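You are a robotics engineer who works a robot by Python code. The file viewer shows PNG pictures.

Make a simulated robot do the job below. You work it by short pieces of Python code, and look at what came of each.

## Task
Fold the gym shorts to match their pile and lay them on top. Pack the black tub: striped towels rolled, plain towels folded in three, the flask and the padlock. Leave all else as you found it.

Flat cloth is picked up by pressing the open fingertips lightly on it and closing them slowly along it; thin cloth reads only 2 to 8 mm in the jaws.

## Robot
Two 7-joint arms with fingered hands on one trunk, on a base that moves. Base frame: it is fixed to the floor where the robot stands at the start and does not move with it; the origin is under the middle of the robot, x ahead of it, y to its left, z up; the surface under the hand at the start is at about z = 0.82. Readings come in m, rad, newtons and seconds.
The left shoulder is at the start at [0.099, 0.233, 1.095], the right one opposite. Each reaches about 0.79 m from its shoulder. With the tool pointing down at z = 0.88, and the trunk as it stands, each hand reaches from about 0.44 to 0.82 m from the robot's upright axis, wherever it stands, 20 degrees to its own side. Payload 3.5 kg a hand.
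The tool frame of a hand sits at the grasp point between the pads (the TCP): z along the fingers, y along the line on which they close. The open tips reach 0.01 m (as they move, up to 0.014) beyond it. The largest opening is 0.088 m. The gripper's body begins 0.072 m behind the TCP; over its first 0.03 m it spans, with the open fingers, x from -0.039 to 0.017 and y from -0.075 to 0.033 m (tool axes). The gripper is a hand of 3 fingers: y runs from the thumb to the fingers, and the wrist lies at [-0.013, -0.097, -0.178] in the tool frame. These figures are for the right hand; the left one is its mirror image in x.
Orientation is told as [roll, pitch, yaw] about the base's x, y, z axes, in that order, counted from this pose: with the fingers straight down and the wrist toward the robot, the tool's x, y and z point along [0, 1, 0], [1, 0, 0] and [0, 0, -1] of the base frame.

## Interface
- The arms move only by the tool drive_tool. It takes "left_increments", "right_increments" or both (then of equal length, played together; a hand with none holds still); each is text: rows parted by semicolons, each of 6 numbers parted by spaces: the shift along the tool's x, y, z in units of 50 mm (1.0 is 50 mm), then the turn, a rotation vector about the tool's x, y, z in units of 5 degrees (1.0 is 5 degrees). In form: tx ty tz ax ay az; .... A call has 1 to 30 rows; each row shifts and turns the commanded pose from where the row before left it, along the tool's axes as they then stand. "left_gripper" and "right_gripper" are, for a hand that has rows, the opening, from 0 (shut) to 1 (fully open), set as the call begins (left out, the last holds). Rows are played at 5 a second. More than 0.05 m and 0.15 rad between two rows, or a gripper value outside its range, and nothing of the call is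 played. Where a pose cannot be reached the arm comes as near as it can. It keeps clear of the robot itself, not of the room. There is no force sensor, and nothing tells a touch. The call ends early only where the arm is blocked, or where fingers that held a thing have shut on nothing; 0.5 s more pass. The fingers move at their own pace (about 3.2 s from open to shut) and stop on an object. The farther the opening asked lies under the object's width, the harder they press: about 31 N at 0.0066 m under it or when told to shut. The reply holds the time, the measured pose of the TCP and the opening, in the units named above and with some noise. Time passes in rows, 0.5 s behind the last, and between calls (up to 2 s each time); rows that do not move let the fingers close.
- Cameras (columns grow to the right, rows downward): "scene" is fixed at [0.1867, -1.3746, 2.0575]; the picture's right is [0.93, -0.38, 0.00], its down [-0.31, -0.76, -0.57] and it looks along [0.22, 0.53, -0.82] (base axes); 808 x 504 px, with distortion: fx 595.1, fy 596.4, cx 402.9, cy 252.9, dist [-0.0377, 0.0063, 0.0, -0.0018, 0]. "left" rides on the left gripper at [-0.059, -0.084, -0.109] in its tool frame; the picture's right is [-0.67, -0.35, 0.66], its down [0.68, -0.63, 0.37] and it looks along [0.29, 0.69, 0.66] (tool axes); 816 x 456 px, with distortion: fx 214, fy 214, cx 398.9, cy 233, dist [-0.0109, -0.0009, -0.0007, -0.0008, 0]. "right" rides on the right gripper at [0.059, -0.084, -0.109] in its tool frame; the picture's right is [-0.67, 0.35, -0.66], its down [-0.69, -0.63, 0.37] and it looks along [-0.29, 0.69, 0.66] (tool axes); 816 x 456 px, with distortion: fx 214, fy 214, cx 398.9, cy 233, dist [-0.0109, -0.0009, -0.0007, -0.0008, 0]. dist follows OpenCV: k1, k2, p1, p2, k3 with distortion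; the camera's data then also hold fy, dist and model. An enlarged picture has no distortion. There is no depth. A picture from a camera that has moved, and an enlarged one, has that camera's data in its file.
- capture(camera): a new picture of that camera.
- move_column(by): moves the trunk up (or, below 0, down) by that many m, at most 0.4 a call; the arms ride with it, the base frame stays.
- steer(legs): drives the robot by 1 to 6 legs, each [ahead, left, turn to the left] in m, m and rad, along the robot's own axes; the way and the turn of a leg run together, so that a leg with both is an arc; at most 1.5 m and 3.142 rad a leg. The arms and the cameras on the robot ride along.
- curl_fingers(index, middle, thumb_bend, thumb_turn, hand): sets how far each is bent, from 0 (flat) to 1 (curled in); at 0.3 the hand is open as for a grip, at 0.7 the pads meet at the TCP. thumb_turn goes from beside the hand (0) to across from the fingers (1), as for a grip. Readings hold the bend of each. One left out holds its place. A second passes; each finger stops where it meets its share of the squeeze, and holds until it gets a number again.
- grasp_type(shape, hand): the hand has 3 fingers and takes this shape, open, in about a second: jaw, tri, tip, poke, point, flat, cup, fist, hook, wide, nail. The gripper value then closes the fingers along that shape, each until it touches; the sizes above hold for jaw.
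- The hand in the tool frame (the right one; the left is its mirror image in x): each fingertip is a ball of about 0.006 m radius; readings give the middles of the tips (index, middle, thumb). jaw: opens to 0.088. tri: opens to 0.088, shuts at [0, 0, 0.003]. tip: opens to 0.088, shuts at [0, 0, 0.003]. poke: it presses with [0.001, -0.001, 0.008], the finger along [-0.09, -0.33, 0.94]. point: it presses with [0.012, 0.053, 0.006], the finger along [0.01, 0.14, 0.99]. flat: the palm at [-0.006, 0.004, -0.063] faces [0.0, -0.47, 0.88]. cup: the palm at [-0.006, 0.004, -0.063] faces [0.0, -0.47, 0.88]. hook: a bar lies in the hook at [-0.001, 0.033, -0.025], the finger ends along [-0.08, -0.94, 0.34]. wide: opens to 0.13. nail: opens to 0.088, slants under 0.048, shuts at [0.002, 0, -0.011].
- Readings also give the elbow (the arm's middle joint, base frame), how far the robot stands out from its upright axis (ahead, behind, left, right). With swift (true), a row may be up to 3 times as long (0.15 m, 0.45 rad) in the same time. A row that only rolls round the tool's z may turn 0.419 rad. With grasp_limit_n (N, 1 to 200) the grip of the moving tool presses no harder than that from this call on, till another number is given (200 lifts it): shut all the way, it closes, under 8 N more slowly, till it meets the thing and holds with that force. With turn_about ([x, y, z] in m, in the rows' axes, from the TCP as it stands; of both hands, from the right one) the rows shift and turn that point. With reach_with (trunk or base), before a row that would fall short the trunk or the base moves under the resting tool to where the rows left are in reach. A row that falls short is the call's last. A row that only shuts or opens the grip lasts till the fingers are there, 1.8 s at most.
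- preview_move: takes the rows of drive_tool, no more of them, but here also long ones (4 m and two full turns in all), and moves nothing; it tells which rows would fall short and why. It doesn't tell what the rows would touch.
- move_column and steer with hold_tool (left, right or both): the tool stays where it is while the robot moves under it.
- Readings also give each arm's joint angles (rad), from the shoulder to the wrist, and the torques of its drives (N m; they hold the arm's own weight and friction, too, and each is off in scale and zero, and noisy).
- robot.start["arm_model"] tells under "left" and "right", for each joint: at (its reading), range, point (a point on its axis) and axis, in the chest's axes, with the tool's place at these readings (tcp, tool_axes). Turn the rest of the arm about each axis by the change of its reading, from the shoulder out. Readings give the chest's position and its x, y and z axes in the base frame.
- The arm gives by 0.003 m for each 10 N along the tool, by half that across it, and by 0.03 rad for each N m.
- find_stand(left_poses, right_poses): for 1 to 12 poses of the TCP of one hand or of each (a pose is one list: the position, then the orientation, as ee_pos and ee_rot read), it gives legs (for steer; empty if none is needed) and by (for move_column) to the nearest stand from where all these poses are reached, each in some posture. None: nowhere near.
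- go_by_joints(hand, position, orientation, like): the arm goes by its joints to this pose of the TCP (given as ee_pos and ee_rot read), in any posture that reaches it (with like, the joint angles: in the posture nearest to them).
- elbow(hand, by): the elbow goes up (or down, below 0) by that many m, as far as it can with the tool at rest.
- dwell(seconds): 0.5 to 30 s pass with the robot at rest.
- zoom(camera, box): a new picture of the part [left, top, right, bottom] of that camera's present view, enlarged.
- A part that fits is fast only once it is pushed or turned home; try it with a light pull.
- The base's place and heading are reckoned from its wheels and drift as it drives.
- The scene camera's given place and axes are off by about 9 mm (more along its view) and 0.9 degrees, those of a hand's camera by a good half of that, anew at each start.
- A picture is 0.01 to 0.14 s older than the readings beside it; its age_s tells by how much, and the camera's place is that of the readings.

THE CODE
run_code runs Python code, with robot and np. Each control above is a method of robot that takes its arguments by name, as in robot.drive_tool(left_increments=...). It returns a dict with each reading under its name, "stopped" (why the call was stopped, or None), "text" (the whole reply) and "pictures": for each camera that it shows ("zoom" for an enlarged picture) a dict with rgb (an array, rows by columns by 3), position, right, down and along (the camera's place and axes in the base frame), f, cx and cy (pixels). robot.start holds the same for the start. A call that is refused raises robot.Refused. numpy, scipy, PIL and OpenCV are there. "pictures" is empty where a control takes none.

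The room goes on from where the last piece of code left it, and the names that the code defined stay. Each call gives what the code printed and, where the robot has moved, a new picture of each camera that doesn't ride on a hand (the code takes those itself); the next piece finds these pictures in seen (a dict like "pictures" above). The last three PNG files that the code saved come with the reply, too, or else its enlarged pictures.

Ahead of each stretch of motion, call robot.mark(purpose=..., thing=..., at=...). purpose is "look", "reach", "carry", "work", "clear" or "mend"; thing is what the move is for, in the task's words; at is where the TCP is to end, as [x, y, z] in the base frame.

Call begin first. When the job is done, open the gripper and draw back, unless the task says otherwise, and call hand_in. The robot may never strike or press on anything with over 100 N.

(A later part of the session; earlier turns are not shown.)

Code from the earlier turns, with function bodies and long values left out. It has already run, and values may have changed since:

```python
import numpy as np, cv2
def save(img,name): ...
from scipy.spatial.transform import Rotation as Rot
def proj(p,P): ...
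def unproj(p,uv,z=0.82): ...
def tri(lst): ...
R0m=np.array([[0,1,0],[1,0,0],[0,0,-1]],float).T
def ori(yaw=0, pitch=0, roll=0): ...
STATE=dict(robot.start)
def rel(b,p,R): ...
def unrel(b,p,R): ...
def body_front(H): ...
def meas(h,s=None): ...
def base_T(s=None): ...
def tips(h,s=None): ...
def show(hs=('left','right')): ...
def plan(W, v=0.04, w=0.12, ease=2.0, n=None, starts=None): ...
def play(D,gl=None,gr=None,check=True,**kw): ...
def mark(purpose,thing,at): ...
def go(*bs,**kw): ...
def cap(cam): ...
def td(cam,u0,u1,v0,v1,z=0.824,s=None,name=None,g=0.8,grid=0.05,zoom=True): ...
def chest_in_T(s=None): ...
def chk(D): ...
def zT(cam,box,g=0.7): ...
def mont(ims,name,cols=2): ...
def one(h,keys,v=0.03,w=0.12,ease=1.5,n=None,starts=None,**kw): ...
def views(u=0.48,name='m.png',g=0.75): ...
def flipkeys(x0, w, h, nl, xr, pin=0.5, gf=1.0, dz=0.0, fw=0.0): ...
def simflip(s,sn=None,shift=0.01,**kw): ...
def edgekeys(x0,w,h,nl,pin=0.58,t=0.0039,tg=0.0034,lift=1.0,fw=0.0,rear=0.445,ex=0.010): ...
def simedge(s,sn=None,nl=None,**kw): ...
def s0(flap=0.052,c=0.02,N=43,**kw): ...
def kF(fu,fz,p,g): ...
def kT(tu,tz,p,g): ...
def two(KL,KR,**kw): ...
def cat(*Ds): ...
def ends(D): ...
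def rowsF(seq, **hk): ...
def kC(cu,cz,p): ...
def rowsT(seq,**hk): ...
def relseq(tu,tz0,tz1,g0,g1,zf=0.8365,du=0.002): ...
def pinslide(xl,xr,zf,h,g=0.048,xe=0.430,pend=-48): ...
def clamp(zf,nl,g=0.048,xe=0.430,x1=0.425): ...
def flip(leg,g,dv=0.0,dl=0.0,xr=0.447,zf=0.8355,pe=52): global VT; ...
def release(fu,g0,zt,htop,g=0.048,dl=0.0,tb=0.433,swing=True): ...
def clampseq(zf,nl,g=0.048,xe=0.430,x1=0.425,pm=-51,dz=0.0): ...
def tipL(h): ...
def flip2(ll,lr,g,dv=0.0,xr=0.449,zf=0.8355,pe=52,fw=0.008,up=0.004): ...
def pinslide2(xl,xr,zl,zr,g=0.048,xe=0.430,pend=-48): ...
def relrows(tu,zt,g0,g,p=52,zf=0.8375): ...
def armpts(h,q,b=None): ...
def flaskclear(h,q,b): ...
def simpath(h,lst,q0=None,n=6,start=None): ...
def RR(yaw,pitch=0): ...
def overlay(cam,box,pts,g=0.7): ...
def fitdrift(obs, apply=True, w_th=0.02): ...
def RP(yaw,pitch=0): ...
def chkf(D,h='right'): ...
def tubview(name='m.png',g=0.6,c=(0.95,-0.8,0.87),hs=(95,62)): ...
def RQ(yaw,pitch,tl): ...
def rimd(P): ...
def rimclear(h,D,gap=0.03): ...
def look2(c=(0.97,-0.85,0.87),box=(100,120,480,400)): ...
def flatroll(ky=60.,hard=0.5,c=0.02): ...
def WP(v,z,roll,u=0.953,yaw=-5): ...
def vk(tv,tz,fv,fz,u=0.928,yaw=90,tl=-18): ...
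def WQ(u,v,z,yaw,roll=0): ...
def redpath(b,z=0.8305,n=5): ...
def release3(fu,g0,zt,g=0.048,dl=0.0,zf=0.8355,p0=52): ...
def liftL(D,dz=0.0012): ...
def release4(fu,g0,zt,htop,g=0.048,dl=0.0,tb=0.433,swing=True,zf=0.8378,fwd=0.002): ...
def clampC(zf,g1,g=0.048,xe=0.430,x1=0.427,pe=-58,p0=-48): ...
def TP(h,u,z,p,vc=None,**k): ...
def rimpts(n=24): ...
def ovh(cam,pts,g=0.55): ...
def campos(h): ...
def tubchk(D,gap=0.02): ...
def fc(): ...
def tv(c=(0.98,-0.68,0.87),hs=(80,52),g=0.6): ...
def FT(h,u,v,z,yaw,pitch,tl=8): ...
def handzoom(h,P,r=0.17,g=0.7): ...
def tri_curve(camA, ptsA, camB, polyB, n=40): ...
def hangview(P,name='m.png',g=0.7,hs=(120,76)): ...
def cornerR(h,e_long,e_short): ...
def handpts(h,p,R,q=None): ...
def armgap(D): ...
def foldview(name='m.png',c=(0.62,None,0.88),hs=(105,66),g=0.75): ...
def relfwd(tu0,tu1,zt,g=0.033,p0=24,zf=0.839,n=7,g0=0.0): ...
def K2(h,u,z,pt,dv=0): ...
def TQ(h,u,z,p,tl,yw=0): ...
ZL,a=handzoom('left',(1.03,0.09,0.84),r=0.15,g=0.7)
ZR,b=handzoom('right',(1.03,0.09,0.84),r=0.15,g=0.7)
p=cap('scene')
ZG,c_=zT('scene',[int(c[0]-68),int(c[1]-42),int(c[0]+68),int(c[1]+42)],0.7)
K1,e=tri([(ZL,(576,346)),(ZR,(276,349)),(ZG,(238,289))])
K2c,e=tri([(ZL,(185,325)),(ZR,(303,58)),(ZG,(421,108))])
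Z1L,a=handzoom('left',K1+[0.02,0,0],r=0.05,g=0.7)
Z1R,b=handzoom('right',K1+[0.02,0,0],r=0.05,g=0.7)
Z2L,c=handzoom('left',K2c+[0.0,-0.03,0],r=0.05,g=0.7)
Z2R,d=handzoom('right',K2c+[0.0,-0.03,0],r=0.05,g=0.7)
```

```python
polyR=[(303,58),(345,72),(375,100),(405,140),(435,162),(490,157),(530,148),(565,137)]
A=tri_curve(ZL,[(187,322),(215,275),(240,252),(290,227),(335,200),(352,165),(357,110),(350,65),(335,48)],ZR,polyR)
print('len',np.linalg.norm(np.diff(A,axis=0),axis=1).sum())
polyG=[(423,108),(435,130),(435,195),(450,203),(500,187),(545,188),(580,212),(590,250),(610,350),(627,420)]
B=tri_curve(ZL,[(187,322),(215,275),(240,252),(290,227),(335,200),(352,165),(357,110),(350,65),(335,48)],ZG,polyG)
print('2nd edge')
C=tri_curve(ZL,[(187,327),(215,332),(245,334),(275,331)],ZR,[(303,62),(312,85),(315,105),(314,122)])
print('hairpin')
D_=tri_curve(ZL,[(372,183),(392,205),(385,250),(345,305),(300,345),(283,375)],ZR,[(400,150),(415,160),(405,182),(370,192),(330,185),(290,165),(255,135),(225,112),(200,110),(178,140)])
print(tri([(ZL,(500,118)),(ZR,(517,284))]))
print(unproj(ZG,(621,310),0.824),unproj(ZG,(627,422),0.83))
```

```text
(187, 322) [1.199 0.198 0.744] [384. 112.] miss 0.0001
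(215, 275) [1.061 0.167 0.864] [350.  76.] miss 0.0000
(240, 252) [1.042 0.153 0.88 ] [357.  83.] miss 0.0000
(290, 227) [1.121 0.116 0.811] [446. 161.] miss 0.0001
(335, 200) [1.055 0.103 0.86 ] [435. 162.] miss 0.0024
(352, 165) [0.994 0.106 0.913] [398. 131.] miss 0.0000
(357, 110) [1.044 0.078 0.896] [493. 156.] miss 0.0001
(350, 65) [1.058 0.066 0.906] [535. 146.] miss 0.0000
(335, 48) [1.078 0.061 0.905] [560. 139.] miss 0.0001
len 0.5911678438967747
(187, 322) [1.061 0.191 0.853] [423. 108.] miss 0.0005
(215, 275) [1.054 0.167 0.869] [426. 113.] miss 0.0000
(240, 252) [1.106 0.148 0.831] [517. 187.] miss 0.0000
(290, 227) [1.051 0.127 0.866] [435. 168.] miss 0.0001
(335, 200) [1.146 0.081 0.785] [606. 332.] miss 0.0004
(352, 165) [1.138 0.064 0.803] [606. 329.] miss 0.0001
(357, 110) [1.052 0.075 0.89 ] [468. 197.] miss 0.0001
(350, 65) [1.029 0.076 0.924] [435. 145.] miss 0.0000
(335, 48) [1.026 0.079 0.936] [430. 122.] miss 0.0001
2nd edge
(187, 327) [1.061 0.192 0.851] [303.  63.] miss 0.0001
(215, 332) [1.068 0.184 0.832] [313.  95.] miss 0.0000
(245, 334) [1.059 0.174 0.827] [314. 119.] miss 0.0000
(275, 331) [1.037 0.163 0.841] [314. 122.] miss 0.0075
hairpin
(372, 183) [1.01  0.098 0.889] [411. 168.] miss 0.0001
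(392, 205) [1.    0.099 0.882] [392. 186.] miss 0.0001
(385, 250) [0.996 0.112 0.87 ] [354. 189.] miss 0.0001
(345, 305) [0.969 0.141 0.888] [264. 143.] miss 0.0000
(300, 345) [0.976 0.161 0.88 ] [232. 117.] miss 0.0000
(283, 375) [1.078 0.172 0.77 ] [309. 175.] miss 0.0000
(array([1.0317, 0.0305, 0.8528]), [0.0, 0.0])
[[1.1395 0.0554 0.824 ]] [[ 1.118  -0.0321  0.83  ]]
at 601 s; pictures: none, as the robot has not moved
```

```python
e_s=np.array([-0.1,-0.88,0.46]); e_l=np.array([0.33,-0.33,-0.87])
Rg=cornerR('left',e_l,e_s); print(Rg.round(2))
def ypr(R): return Rot.from_matrix(R@R0m.T).as_euler('xyz',degrees=True)[::-1].round(1)
print(ypr(Rg))
Pg=np.array([1.0625,0.174,0.847])
for H in (-15,-20,-25,-30):
  for v0 in (0.128,0.08,0.04):
    b=(0.385-body_front(H),v0,H)
    for R in (ori(0,-22,-20),ori(0,-32,-20)):
        pc,Rc_=chest_in_T(); pc,Rc_=unrel(b,*rel(base_T(),pc,Rc_))
        sh=armpts('left',np.array(STATE['left_joint angles']))[1]; sh=unrel(b,*rel(base_T(),sh,np.eye(3)))[0]
        w=Pg+R@np.array([0.013,-0.097,-0.178])
        print(H,v0,round(b[0],3),ypr(R),'sh-wrist %.3f'%np.linalg.norm(w-sh),end=' | ')
    print()
print(proj(cap('scene'),[[0.625,-0.12,1.24],[0.625,0.05,1.24],[0.625,-0.12,1.06]]))
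```

```text
[[ 0.05  0.94  0.33]
 [ 0.94  0.07 -0.33]
 [-0.34  0.33 -0.88]]
[  4.  -19.4 -20.9]
-15 0.128 0.161 [  0. -22. -20.] sh-wrist 0.613 | -15 0.128 0.161 [  0. -32. -20.] sh-wrist 0.602 | 
-15 0.08 0.161 [  0. -22. -20.] sh-wrist 0.608 | -15 0.08 0.161 [  0. -32. -20.] sh-wrist 0.598 | 
-15 0.04 0.161 [  0. -22. -20.] sh-wrist 0.607 | -15 0.04 0.161 [  0. -32. -20.] sh-wrist 0.596 | 
-20 0.128 0.158 [  0. -22. -20.] sh-wrist 0.597 | -20 0.128 0.158 [  0. -32. -20.] sh-wrist 0.587 | 
-20 0.08 0.158 [  0. -22. -20.] sh-wrist 0.593 | -20 0.08 0.158 [  0. -32. -20.] sh-wrist 0.583 | 
-20 0.04 0.158 [  0. -22. -20.] sh-wrist 0.593 | -20 0.04 0.158 [  0. -32. -20.] sh-wrist 0.583 | 
-25 0.128 0.157 [  0. -22. -20.] sh-wrist 0.581 | -25 0.128 0.157 [  0. -32. -20.] sh-wrist 0.571 | 
-25 0.08 0.157 [  0. -22. -20.] sh-wrist 0.579 | -25 0.08 0.157 [  0. -32. -20.] sh-wrist 0.568 | 
-25 0.04 0.157 [  0. -22. -20.] sh-wrist 0.580 | -25 0.04 0.157 [  0. -32. -20.] sh-wrist 0.569 | 
-30 0.128 0.155 [  0. -22. -20.] sh-wrist 0.567 | -30 0.128 0.155 [  0. -32. -20.] sh-wrist 0.557 | 
-30 0.08 0.155 [  0. -22. -20.] sh-wrist 0.566 | -30 0.08 0.155 [  0. -32. -20.] sh-wrist 0.556 | 
-30 0.04 0.155 [  0. -22. -20.] sh-wrist 0.568 | -30 0.04 0.155 [  0. -32. -20.] sh-wrist 0.558 | 
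[[377.3144  48.0251]
 [370.2921   5.6621]
 [379.2158 109.7031]]
at 601 s; pictures: none, as the robot has not moved
```

```python
bG=(0.156,0.122,-28)
Rg=ori(4,-24,-20)
q=simpath('left',[(bG,*meas('left')),(bG,Pg-Rg[:,2]*0.06,Rg),(bG,Pg,Rg)])
mark('reach','grey plain towel',Pg)
go(bG,hold_tool='left'); show()
Z,im=overlay('scene',[400,50,580,170],np.r_[tips('left'),tips('right')]); save(im,'m.png')
```

```text
l [0.87 0.2  0.99] [ 0.73  0.96  0.15  1.85  1.24 -1.83  1.26] err 0.000 elbow [0.59 0.42 0.95] wrist [0.74 0.26 1.13] flask 0.87
l [1.04 0.19 0.9 ] [ 0.93  0.76  0.04  1.08  0.69 -0.92  0.79] err 0.000 elbow [0.61 0.34 0.94] wrist [0.88 0.25 1.01] flask 1.11
l [1.06 0.17 0.85] [ 1.04  0.7  -0.03  0.75  0.63 -0.65  0.65] err 0.000 elbow [0.62 0.31 0.95] wrist [0.9  0.24 0.96] flask 1.10
left [0.8727 0.2074 0.9893] ypr [ -5.5 -13.7 -11.6] gap 0.0766  q [ 0.73  0.99  0.15  1.85  1.26 -1.82  1.27] elbow [0.58 0.43 0.95]
right [ 0.7342 -0.3205  0.9949] ypr [-21.4 -13.8  13.9] gap 0.0774  q [ 1.48  0.84 -0.83  1.36  1.32 -1.2   1.11] elbow [ 0.31 -0.37  1.06]
base [  0.157   0.119 -27.559] t 605.8 stopped None
at 606 s; pictures: scene, m.png
```

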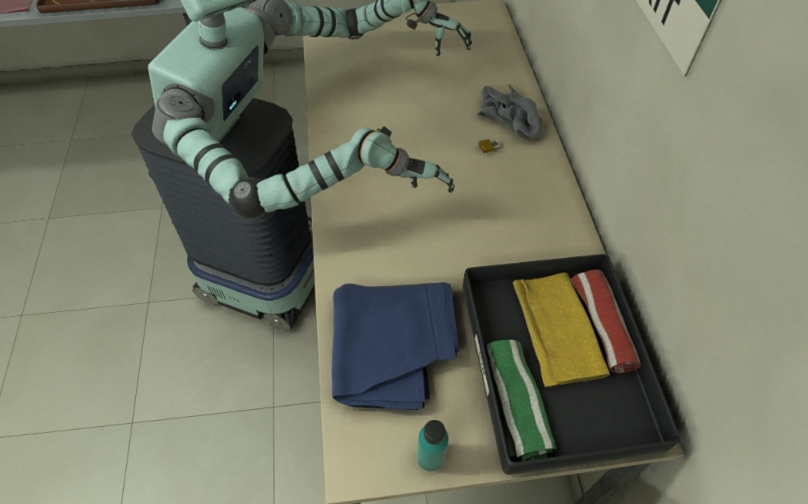

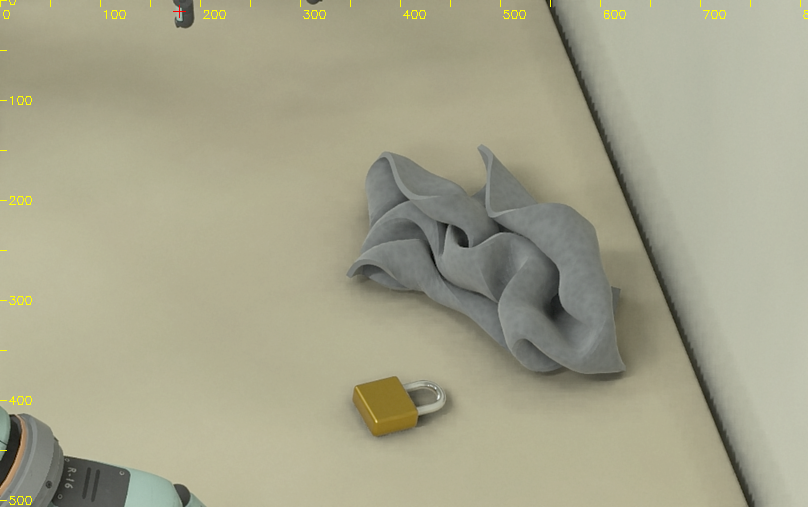

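```python
Za,a=overlay('scene',[415,10,495,60],tips('left')); Zb,b=overlay('scene',[390,150,470,200],tips('right'))
Zc,c=handzoom('left',(1.03,0.12,0.84),r=0.1,g=0.7); c=np.ascontiguousarray(c)
for q in proj(Zc,np.array([[0.9406,0.0879,0.8305],[1.0587,0.1924,0.8556]])): cv2.drawMarker(c,(int(q[0]),int(q[1])),(255,0,0),cv2.MARKER_CROSS,12,1)
_,d=ovh('right',rimpts())
mont([a,b,c,d],'m.png')
```

```text
tile 507 816
at 606 s; pictures: m.png
```

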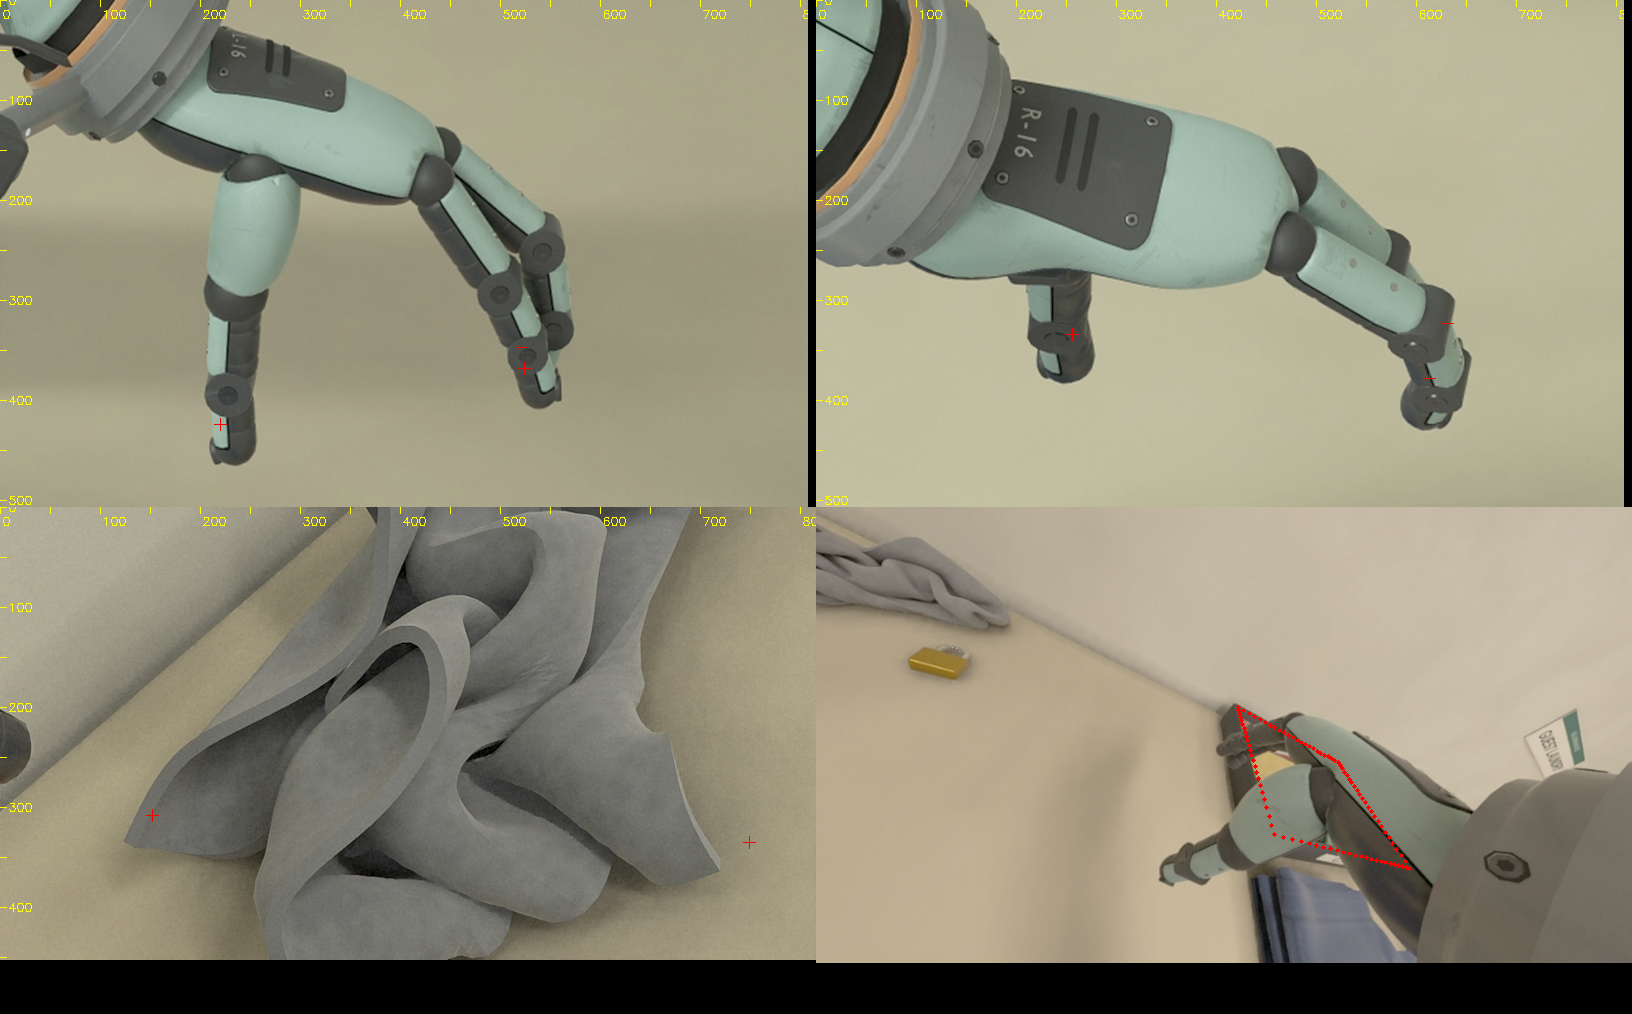

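```python
tl=tips('left'); tr=tips('right')
obs=[('rob',Za,(236,447),tl[2]),('rob',Za,(540,391),tl[0]),('rob',Zb,(1071-816,362),tr[2]),('rob',Zb,(1422-816,408),tr[1]),
 ('see',Zc,(718,871-507),(0.9406,0.0879,0.8305)),('see',Zc,(125,843-507),(1.0587,0.1924,0.8556))]
fitdrift(obs)
show()
```

```text
drift mm [ 1.7 -3.6] deg -0.53 res mm [-1.1 -0.2 -0.6 -0.4 -0.1 -0.3 -0.3 -0.4 -0.4  0.2  0.6  0.5 -0.7 -0.6 -0.3 -0.2 -0.5 -0.2 -0.2]
[-0.0176  0.0127  0.0178] [  0.1585   0.1153 -28.0846]
left [0.8752 0.1973 0.9893] ypr [ -6.  -13.7 -11.6] gap 0.0766  q [ 0.73  0.99  0.15  1.85  1.26 -1.82  1.27] elbow [0.59 0.42 0.95]
right [ 0.7318 -0.3294  0.9949] ypr [-22.  -13.8  13.9] gap 0.0774  q [ 1.48  0.84 -0.83  1.36  1.32 -1.2   1.11] elbow [ 0.31 -0.38  1.06]
base [  0.159   0.115 -28.085] t 605.8 stopped None
at 606 s; pictures: none, as the robot has not moved
```

```python
Pg=np.array([1.0615,0.175,0.848])
Ppre=Pg-Rg[:,2]*0.05
D=plan({'left':[((0.97,0.20,0.95),ori(0,-19,-16)),(Ppre,Rg)]},v=[0.035,0.028],w=0.1,ease=1.5)
chk(D)
play(D,gl=0.036/0.088); show(('left',))
Zd,a=handzoom('left',(1.06,0.17,0.86),r=0.06,g=0.7)
Ze,b=overlay('scene',[470,60,540,104],np.r_[tips('left'),[Pg]])
a=np.ascontiguousarray(a)
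for q in proj(Zd,np.array([Pg,[1.0587,0.1924,0.8556]])): cv2.drawMarker(a,(int(q[0]),int(q[1])),(255,0,0),cv2.MARKER_CROSS,12,1)
mont([a,b],'m.png')
```

```text
left n 8 ikerr 0.000 low elbow [0.61 0.37 0.94] low wrist [0.88 0.25 1.  ] low cam [0.92 0.16 0.97] end q [ 0.93  0.77  0.03  1.05  0.69 -0.89  0.79] end elbow [0.61 0.34 0.94]
every row is in reach
left [1.0416 0.19   0.8907] ypr [  3.9 -24.  -20. ] gap 0.0365  err(mm) [ 0.4 -0.7 -0.2] q [ 0.92  0.78  0.02  1.07  0.7  -0.89  0.8 ] elbow [0.61 0.34 0.94]
base [  0.159   0.115 -28.089] t 608.2 stopped None
tile 507 816
at 608 s; pictures: scene, m.png
```

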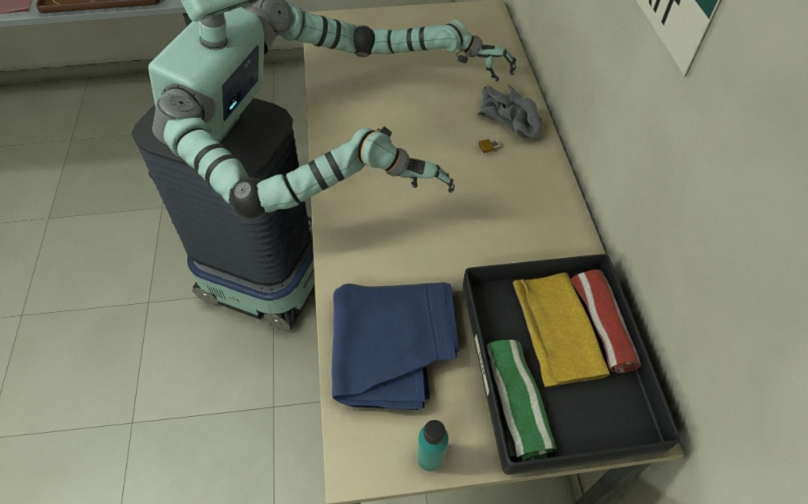

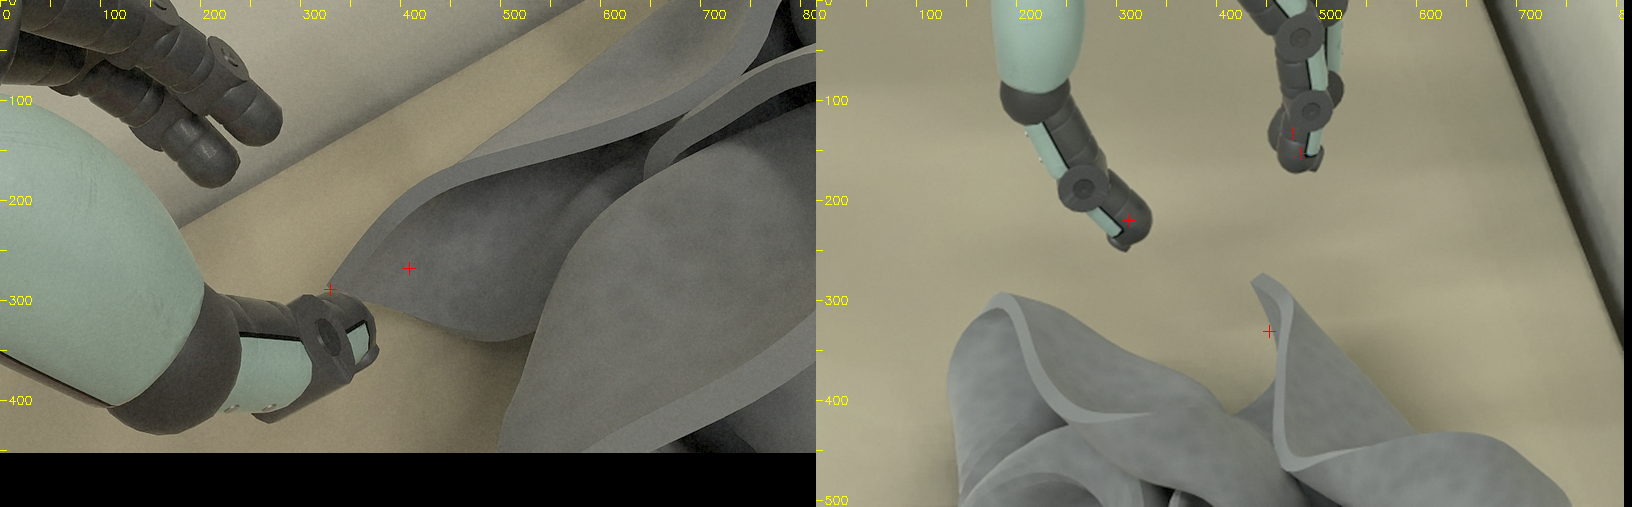

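```python
print(tri([(Zd,(330,287)),(Ze,(441,279))]))
A=tri_curve(Zd,[(365,240),(400,203),(450,175),(520,155)],Ze,[(441,279),(462,290),(471,305),(468,350),(464,400),(465,440)])
B=tri_curve(Zd,[(400,313),(450,332),(495,340)],ZR,[(303,62),(312,85),(315,105),(314,122)])
print(unproj(Zd,(495,340),0.822))
print(Pg,Rg.round(2))
for P in np.r_[A,B,[tri([(Zd,(330,287)),(Ze,(441,279))])[0]]]: print(((P-Pg)@Rg*1000).round(0))
```

```text
(array([1.0617, 0.1924, 0.8528]), [0.0009, 0.0009])
(365, 240) [1.064 0.18  0.858] [462. 290.] miss 0.0012
(400, 203) [1.056 0.169 0.869] [451. 284.] miss 0.0000
(450, 175) [1.059 0.157 0.867] [470. 318.] miss 0.0001
(520, 155) [1.055 0.142 0.866] [467. 356.] miss 0.0001
(400, 313) [1.066 0.183 0.834] [314.  96.] miss 0.0001
(450, 332) [1.06  0.175 0.827] [314. 118.] miss 0.0001
(495, 340) [1.043 0.166 0.838] [314. 122.] miss 0.0032
[[1.0563 0.1664 0.822 ]]
[1.0615 0.175  0.848 ] [[ 0.07  0.91  0.41]
 [ 0.95  0.06 -0.31]
 [-0.31  0.41 -0.86]]
[  2.   7. -10.]
[-13.   3. -19.]
[-24.   4. -12.]
[-37.  -1.  -8.]
[12. -1. 12.]
[  6. -10.  18.]
[ -7. -21.   4.]
[15.  3. -9.]
at 608 s; pictures: none, as the robot has not moved
```

```python
Pg2=Pg+Rg@np.array([-0.003,0.002,0.003])
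mark('reach','grey plain towel',Pg2)
D=plan({'left':[(Pg2,Rg)]},v=0.018,ease=1.3)
play(D)
play({'left':[(Pg2,Rg)]},gl=0,grasp_limit_n=10); show(('left',))
Zd,a=handzoom('left',(1.06,0.17,0.85),r=0.06,g=0.7)
Ze,b=zT('scene',[470,60,540,104],0.7)
mont([a,b],'m.png')
```

```text
left [1.0649 0.1703 0.8472] ypr [  3.9 -24.  -20. ] gap 0.0  err(mm) [ 0.5 -1.   0. ] q [ 1.03  0.71 -0.04  0.77  0.64 -0.66  0.67] elbow [0.62 0.31 0.95]
base [  0.159   0.115 -28.085] t 612.2 stopped None
tile 507 816
at 612 s; pictures: scene, m.png
```

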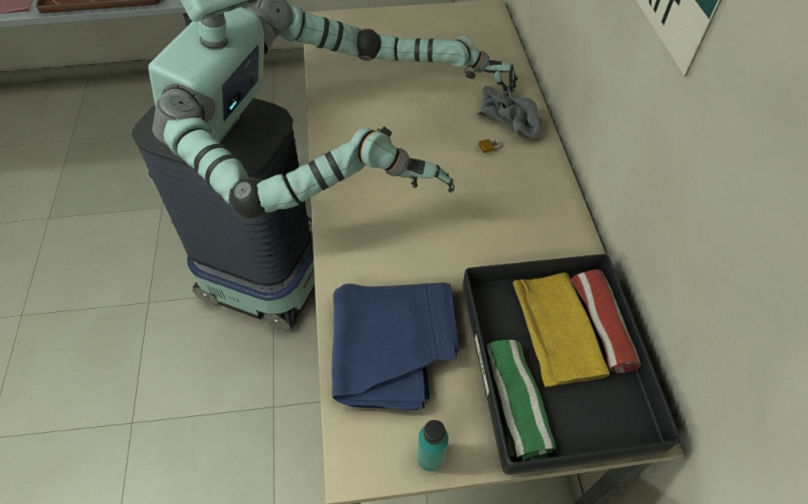

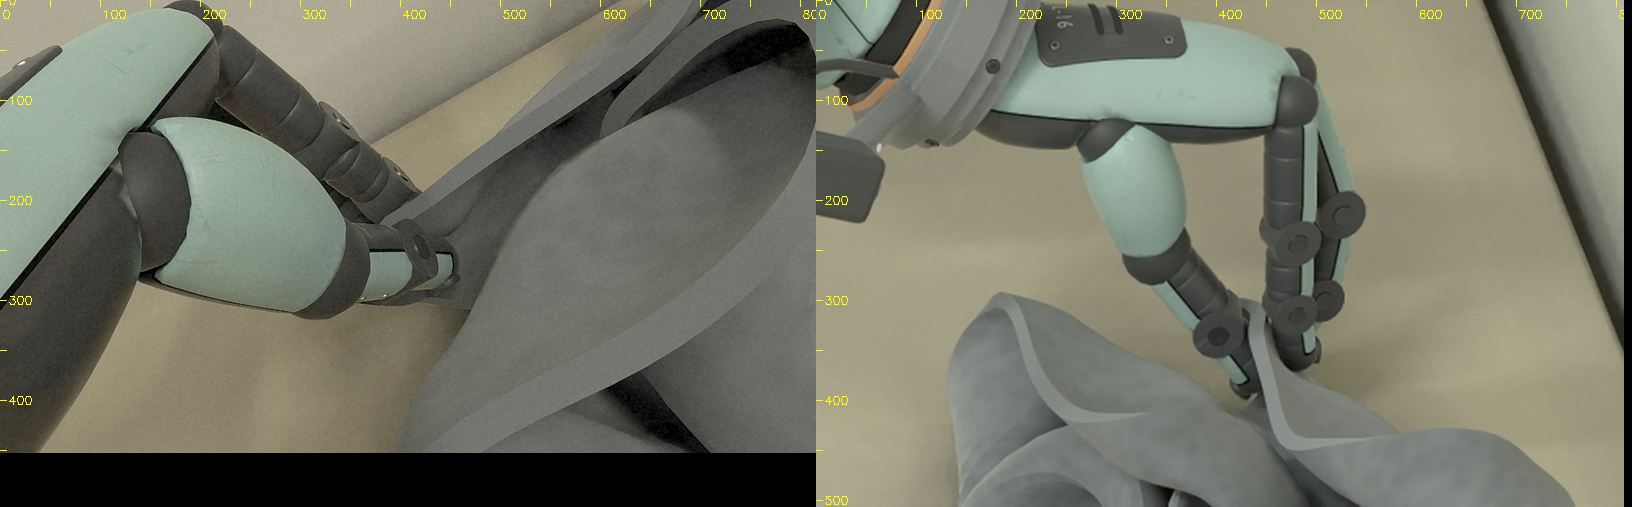

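```python
b0=base_T()
Pend,Rend=unrel(b0,np.array([0.65,0.085,1.25]),ori(0,-55,-6))
print(Pend.round(3),ypr(Rend))
D=plan({'left':[((1.045,0.175,0.92),ori(2,-28,-18)),((0.98,0.165,1.08),ori(-4,-42,-14)),((0.87,0.09,1.22),ori(-16,-52,-9)),(Pend,Rend)]},v=[0.028,0.036,0.036,0.032],w=0.1,ease=2.0)
chk(D); armgap(D)
```

```text
[ 0.772 -0.116  1.25 ] [-28.1 -55.   -6. ]
left n 23 ikerr 0.000 low elbow [0.62 0.35 0.95] low wrist [0.9  0.23 0.96] low cam [0.94 0.14 0.93] end q [ 1.52  0.53 -0.35  1.77  0.6  -1.66  1.23] end elbow [0.64 0.19 1.05]
every row is in reach
gap between arms [0.47  0.467 0.46  0.449 0.438 0.427 0.416 0.406 0.397 0.389 0.378 0.366 0.353 0.34  0.325 0.309 0.291 0.271 0.25  0.227 0.204 0.186 0.18 ]
at 612 s; pictures: scene
```

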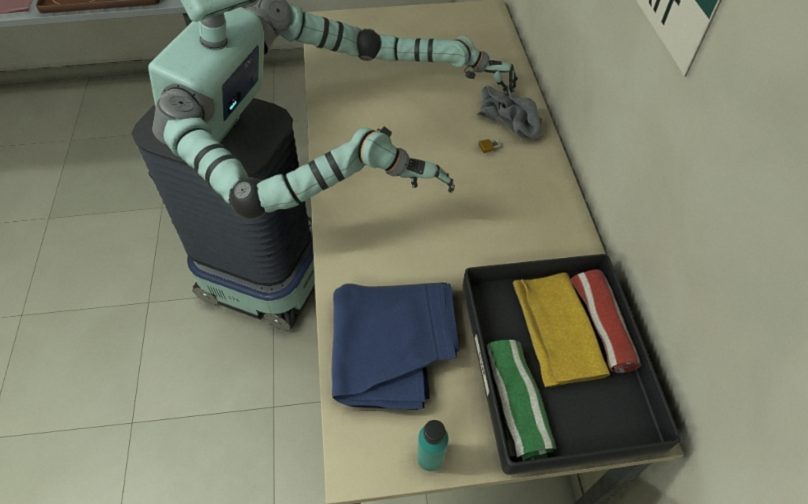

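```python
D=plan({'left':[((1.045,0.178,0.92),ori(2,-28,-18)),((0.975,0.175,1.08),ori(-4,-42,-14)),((0.845,0.10,1.225),ori(-16,-52,-9)),(Pend,Rend)]},v=[0.028,0.036,0.036,0.032],w=0.1,ease=2.0)
chk(D)
mark('carry','grey plain towel',Pend)
play(D); show()
ZS,PL,PR=hangview((0.78,-0.12,1.06))
```

```text
left n 23 ikerr 0.000 low elbow [0.62 0.35 0.95] low wrist [0.9  0.23 0.96] low cam [0.94 0.15 0.93] end q [ 1.53  0.56 -0.38  1.77  0.62 -1.65  1.27] end elbow [0.65 0.2  1.06]
every row is in reach
left [ 0.7715 -0.1165  1.2501] ypr [-28.7 -54.9  -5.7] gap 0.0  err(mm) [-0.5 -0.8  0.1] q [ 1.53  0.56 -0.37  1.78  0.63 -1.66  1.26] elbow [0.64 0.19 1.06]
right [ 0.7316 -0.3302  0.9946] ypr [-22.  -13.8  14. ] gap 0.0774  q [ 1.47  0.84 -0.83  1.37  1.32 -1.2   1.11] elbow [ 0.31 -0.38  1.06]
base [  0.159   0.115 -28.089] t 618.0 stopped None
tile 507 816
at 618 s; pictures: scene, m.png
```

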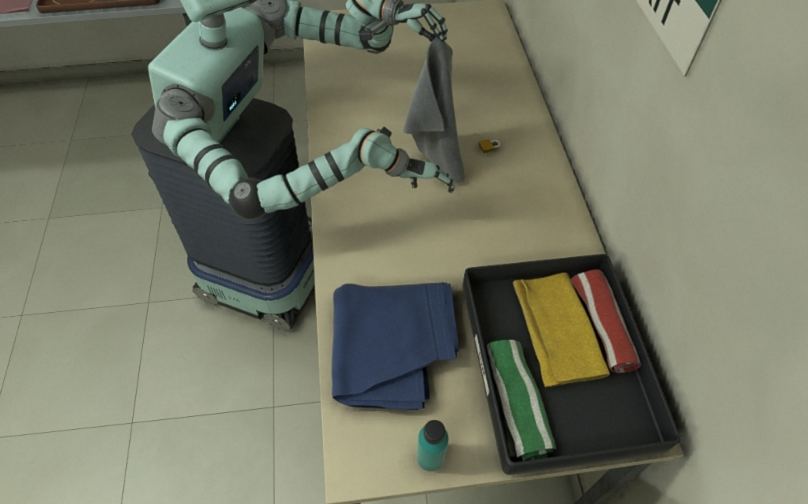

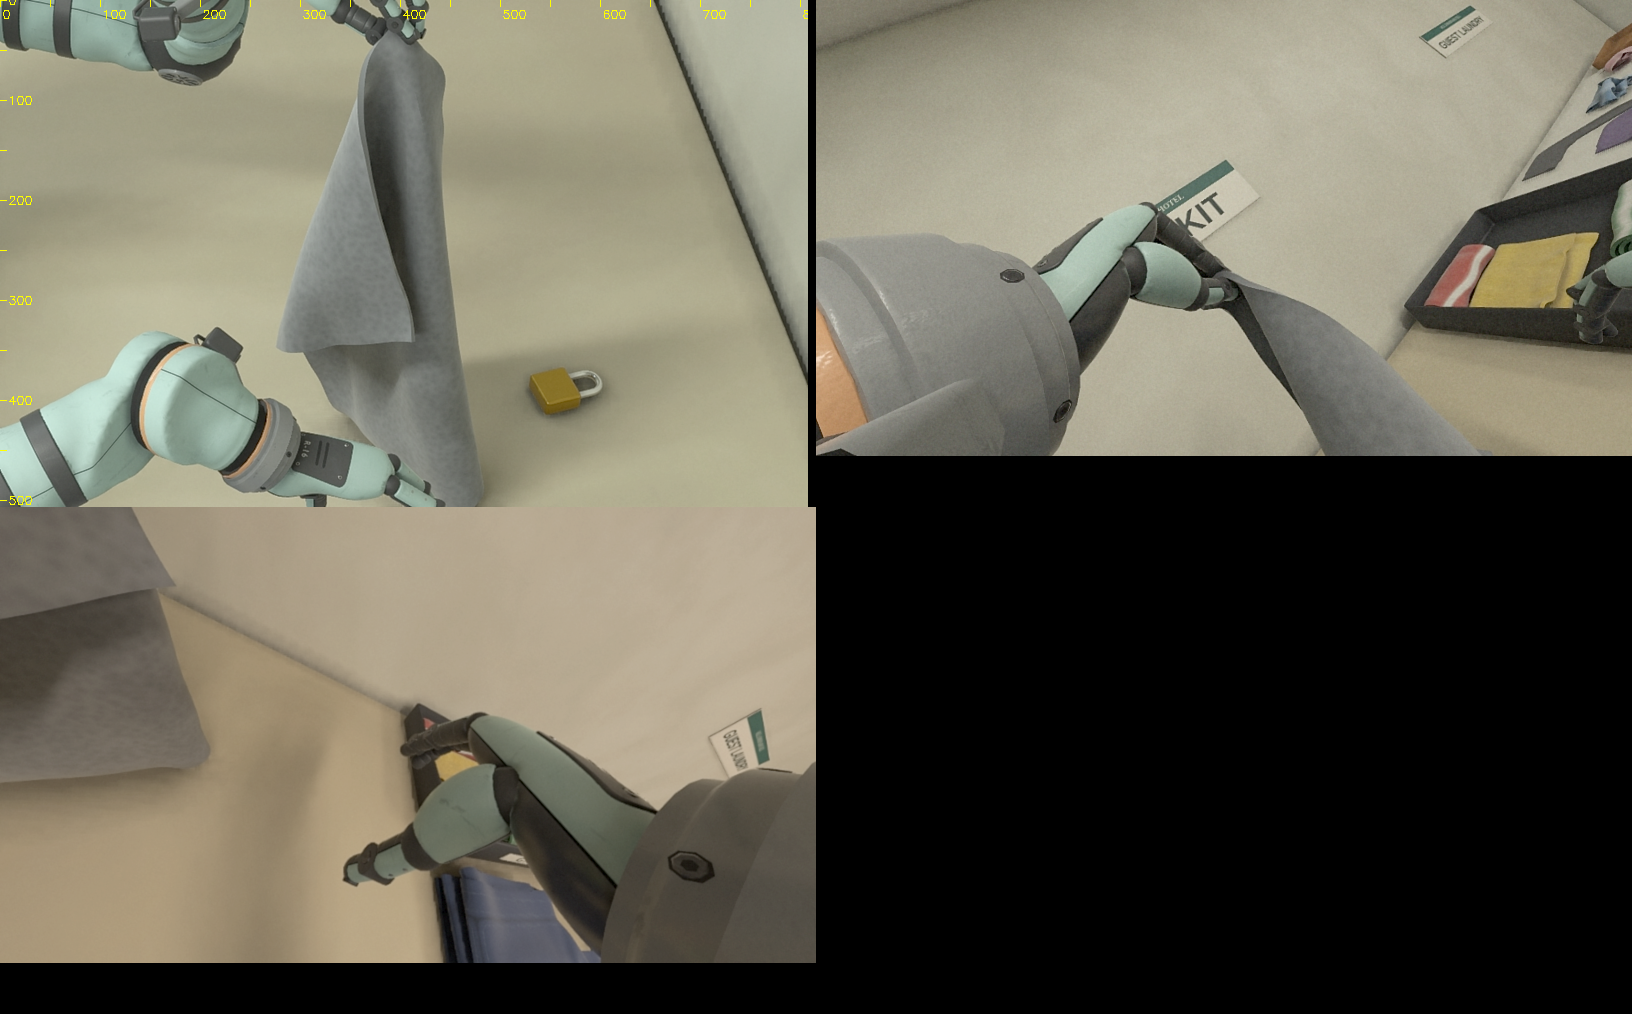

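```python
ZR2,a=zT('right',[0,0,272,152],0.7); ZS2,b=zT('scene',[395,85,475,145],0.7)
mont([a,b],'m.png')
C2,e=tri([(ZS,(413,340)),(PR,(177,79))]); print(C2.round(3),e, np.linalg.norm(C2-meas('left')[0]))
S_=tri_curve(PR,[(163,58),(150,35),(133,2)],ZS,[(413,340),(407,295),(385,225),(365,140),(360,90)])
L_=tri_curve(PR,[(140,86),(80,96),(40,104),(2,112)],ZS,[(413,342),(350,346),(280,351)])
```

```text
tile 507 816
[ 0.777 -0.192  1.039] [0.0014, 0.0014] 0.22466336138454118
(163, 58) [ 0.776 -0.189  1.043] [412. 334.] miss 0.0004
(150, 35) [ 0.776 -0.185  1.05 ] [411. 324.] miss 0.0001
(133, 2) [ 0.774 -0.181  1.058] [409. 312.] miss 0.0004
(140, 86) [ 0.78  -0.178  1.024] [413. 342.] miss 0.0002
(80, 96) [ 0.753 -0.177  1.025] [377. 344.] miss 0.0001
(40, 104) [ 0.742 -0.175  1.023] [363. 345.] miss 0.0000
(2, 112) [ 0.732 -0.174  1.023] [350. 346.] miss 0.0000
at 620 s; pictures: m.png
```

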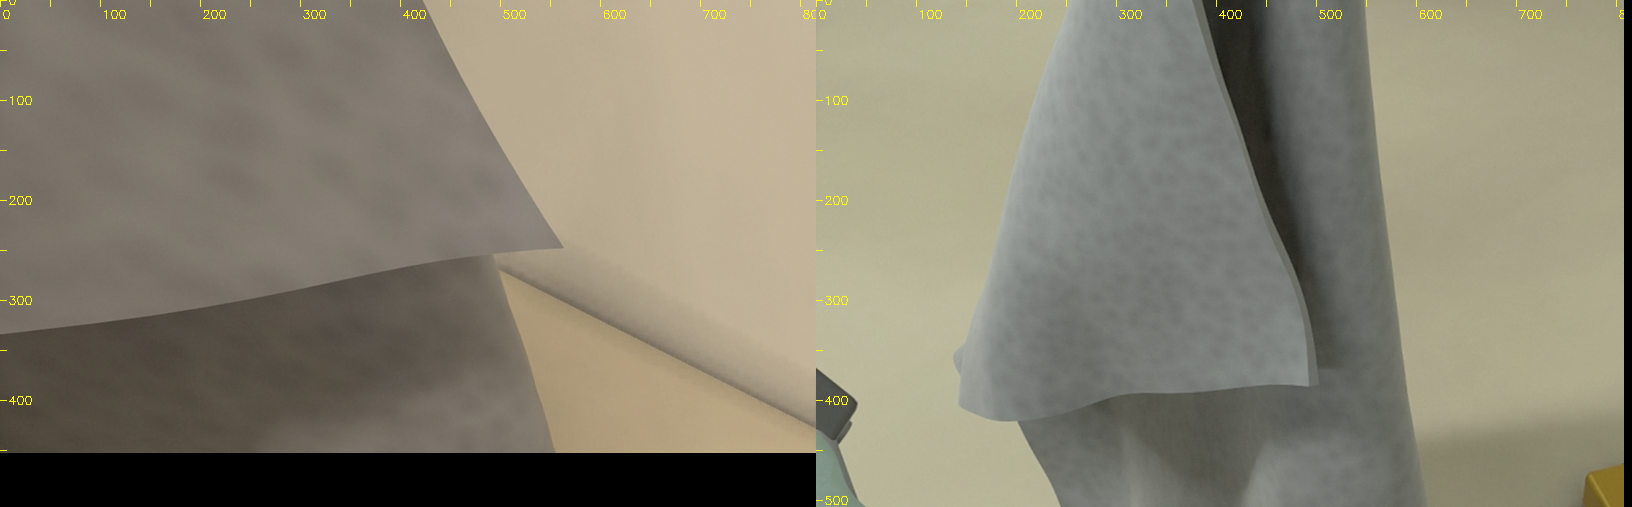

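```python
e_s=np.array([-0.1,0.5,0.86]); e_l=np.array([-0.88,0.34,-0.33])
pl,Rl=meas('left')
def predict(phi,Pn,a=25):
    Rz=Rot.from_euler('z',phi,degrees=True).as_matrix()
    C=Pn+Rz@(C2-pl); es=Rz@e_s; el=Rz@e_l
    R=cornerR('right',el,es); R=R@Rot.from_euler('y',a,degrees=True).as_matrix()
    return C+0.016*(es+el),R,Rz@Rl
for phi in (-55,-70,-85):
    Pn=unrel(b0,np.array([0.65,0.085,1.27]),np.eye(3))[0]
    G,R,RL=predict(phi,Pn)
    print(phi,G.round(3),R[:,2].round(2),ypr(R))
    D=plan({'left':[(Pn,RL)],'right':[(G-R[:,2]*0.12,R)]},v=0.035,w=0.12)
    D=cat(D,plan({'left':[(Pn,RL)],'right':[(G,R)]},starts=ends(D)))
    chk(D); print(armgap(D))
print([ (j['range']) for j in robot.start['arm_model']['right']['joints']] if 'joints' in robot.start['arm_model']['right'] else robot.start['arm_model']['right'].keys())
```

```text
-55 [ 0.715 -0.143  1.067] [-0.06  1.    0.06] [ 4.9 24.  93.8]
left n 20 ikerr 0.000 low elbow [0.65 0.2  1.06] low wrist [0.61 0.01 1.27] low cam [ 0.62 -0.09  1.25] end q [ 1.55  0.71 -0.18  1.26  1.95 -1.13 -0.04] end elbow [0.66 0.24 1.08]
right n 20 ikerr 0.002 low elbow [ 0.36 -0.32  1.01] low wrist [ 0.64 -0.45  1.08] low cam [ 0.64 -0.26  1.09] end q [ 1.37  0.54 -0.56  1.07  2.46 -1.27  1.23] end elbow [ 0.36 -0.32  1.01]
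every row is in reach
gap between arms [0.182 0.187 0.196 0.197 0.2   0.205 0.211 0.217 0.225 0.233 0.231 0.226 0.221 0.218 0.217 0.211 0.193 0.175 0.164 0.161]
0.16148674482638414
-70 [ 0.71  -0.127  1.067] [0.2  0.98 0.06] [-10.1  24.   93.8]
left n 20 ikerr 0.000 low elbow [0.65 0.2  1.06] low wrist [0.61 0.01 1.27] low cam [ 0.63 -0.09  1.25] end q [ 1.67  0.63 -0.13  0.9   2.32 -1.44 -0.29] end elbow [0.65 0.21 1.11]
right n 20 ikerr 0.000 low elbow [ 0.29 -0.37  0.99] low wrist [ 0.56 -0.4   1.08] low cam [ 0.64 -0.26  1.09] end q [ 1.27  0.67 -0.64  1.48  2.02 -0.81  1.53] end elbow [ 0.32 -0.35  0.99]
every row is in reach
gap between arms [0.182 0.188 0.197 0.199 0.202 0.207 0.213 0.219 0.226 0.234 0.229 0.225 0.221 0.218 0.217 0.211 0.193 0.175 0.164 0.161]
0.1614867448263841
-85 [ 0.709 -0.111  1.067] [0.45 0.89 0.06] [-25.1  24.   93.8]
left n 20 ikerr 0.014 low elbow [0.65 0.21 1.06] low wrist [0.61 0.01 1.27] low cam [ 0.63 -0.09  1.25] end q [ 2.04  0.55 -0.33  0.09  2.83 -1.97 -0.5 ] end elbow [0.61 0.16 1.21]
right n 20 ikerr 0.000 low elbow [ 0.31 -0.35  0.98] low wrist [ 0.49 -0.34  1.08] low cam [ 0.64 -0.26  1.09] end q [ 1.21  0.66 -0.65  1.74  1.26 -0.73  2.26] end elbow [ 0.31 -0.35  0.98]
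every row is in reach
gap between arms [0.182 0.188 0.197 0.199 0.202 0.206 0.212 0.218 0.225 0.23  0.226 0.223 0.22  0.217 0.217 0.211 0.193 0.175 0.164 0.161]
0.16148674482638412
dict_keys(['at', 'range', 'point', 'axis', 'slides', 'tcp', 'tool_axes'])
at 623 s; pictures: scene
```

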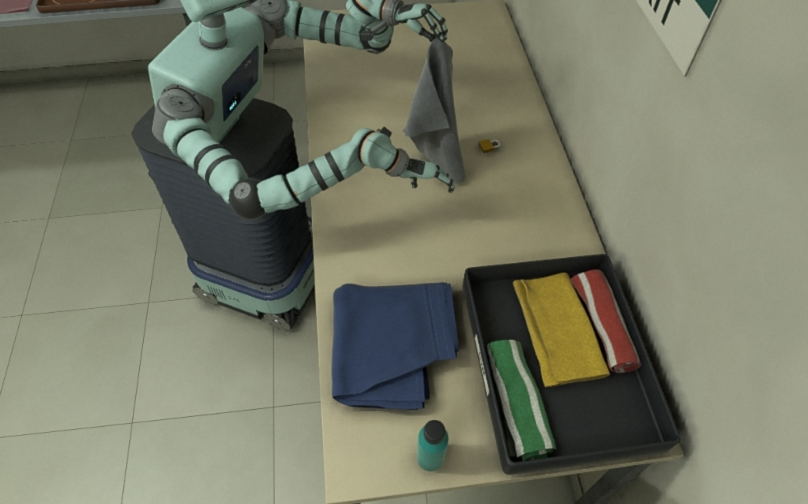

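```python
print(np.round(robot.start['arm_model']['right']['range'],2).tolist(),np.round(robot.start['arm_model']['left']['range'],2).tolist())
Pn=unrel(b0,np.array([0.625,0.085,1.275]),np.eye(3))[0]
G,R,RL=predict(-70,Pn)
D=plan({'left':[(Pn,RL)],'right':[(G-R[:,2]*0.115,R)]},v=0.035,w=0.115)
chk(D); armgap(D)
mark('reach','grey plain towel',G)
play(D,gr=0.06/0.088); show()
ZS,PL,PR=hangview(G+[0,0,0.03],hs=(90,57))
```

```text
[[-1.15, 2.97], [-0.4, 2.57], [-2.57, 2.57], [0.03, 2.51], [-2.86, 2.86], [-2.86, 2.86], [-3.0, 3.0]] [[-1.15, 2.97], [-0.4, 2.57], [-2.57, 2.57], [0.03, 2.51], [-2.86, 2.86], [-2.86, 2.86], [-3.0, 3.0]]
left n 16 ikerr 0.000 low elbow [0.65 0.21 1.06] low wrist [0.61 0.01 1.27] low cam [ 0.62 -0.09  1.25] end q [ 1.61  0.66 -0.12  1.08  2.29 -1.4  -0.19] end elbow [0.65 0.22 1.1 ]
right n 16 ikerr 0.000 low elbow [ 0.27 -0.39  0.99] low wrist [ 0.54 -0.38  1.08] low cam [ 0.64 -0.26  1.09] end q [ 1.14  0.82 -0.47  1.46  2.29 -1.03  1.39] end elbow [ 0.27 -0.39  0.99]
every row is in reach
gap between arms [0.182 0.187 0.196 0.198 0.2   0.204 0.208 0.214 0.22  0.226 0.23  0.226 0.222 0.218 0.215 0.214]
left [ 0.7491 -0.1045  1.2756] ypr [-98.8 -54.8  -5.8] gap 0.0  err(mm) [-0.8 -0.6  0.6] q [ 1.61  0.66 -0.1   1.09  2.27 -1.42 -0.16] elbow [0.65 0.22 1.1 ]
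right [ 0.6647 -0.2279  1.0651] ypr [-10.5  24.   93.7] gap 0.06  err(mm) [-0.  -0.   0.1] q [ 1.13  0.83 -0.46  1.48  2.27 -1.02  1.41] elbow [ 0.26 -0.39  0.98]
base [  0.159   0.115 -28.085] t 627.7 stopped None
tile 507 816
at 628 s; pictures: scene, m.png
```

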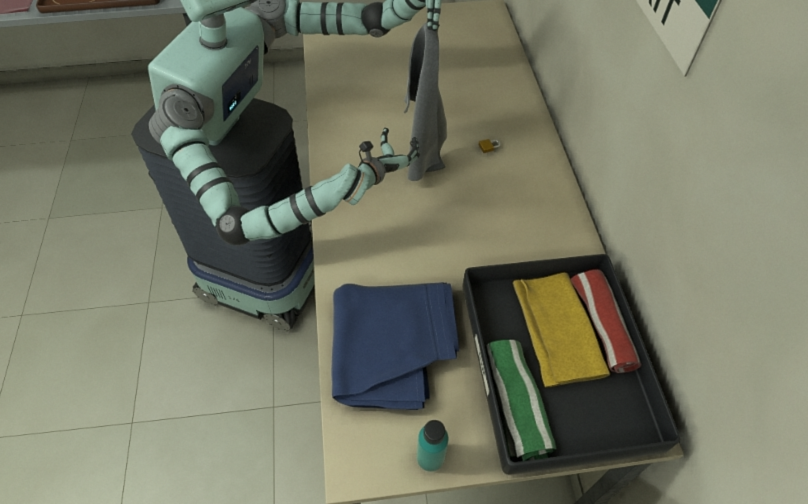

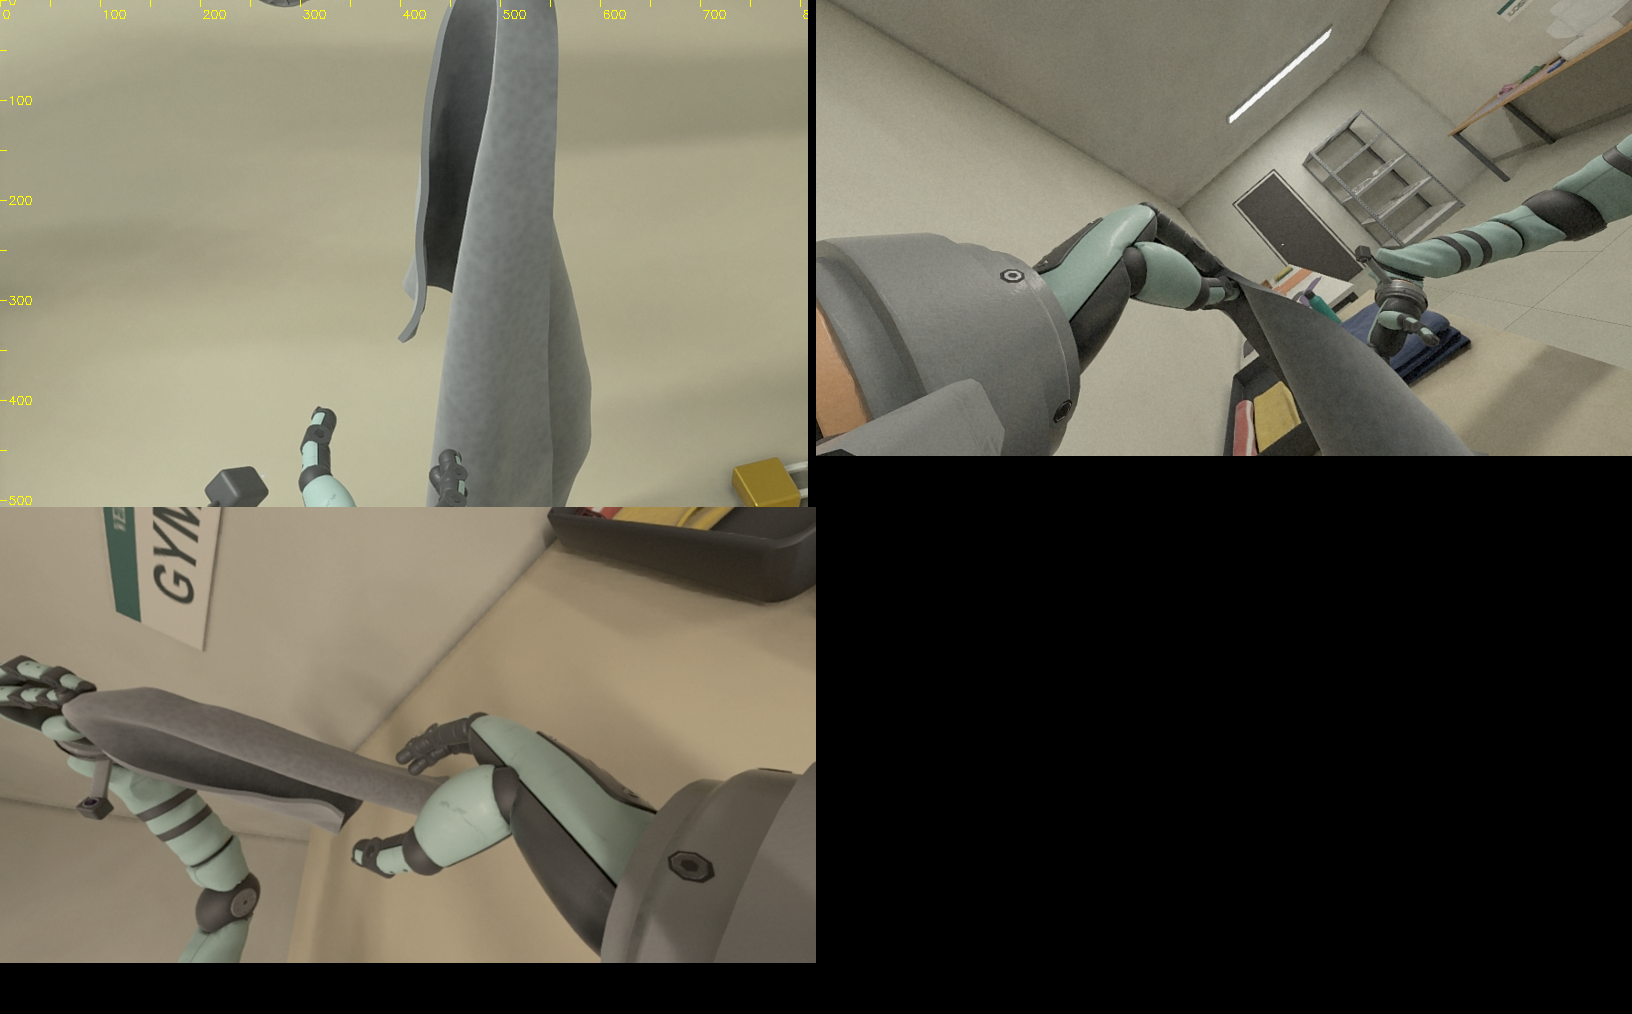

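```python
ZR2,a=zT('right',[265,265,401,341],0.6); ZS2,b=zT('scene',[375,80,445,124],0.7)
mont([a,b],'m.png'); print(STATE['time'] if 'time' in STATE else '')
```

```text
tile 507 816
627.7
at 629 s; pictures: m.png
```

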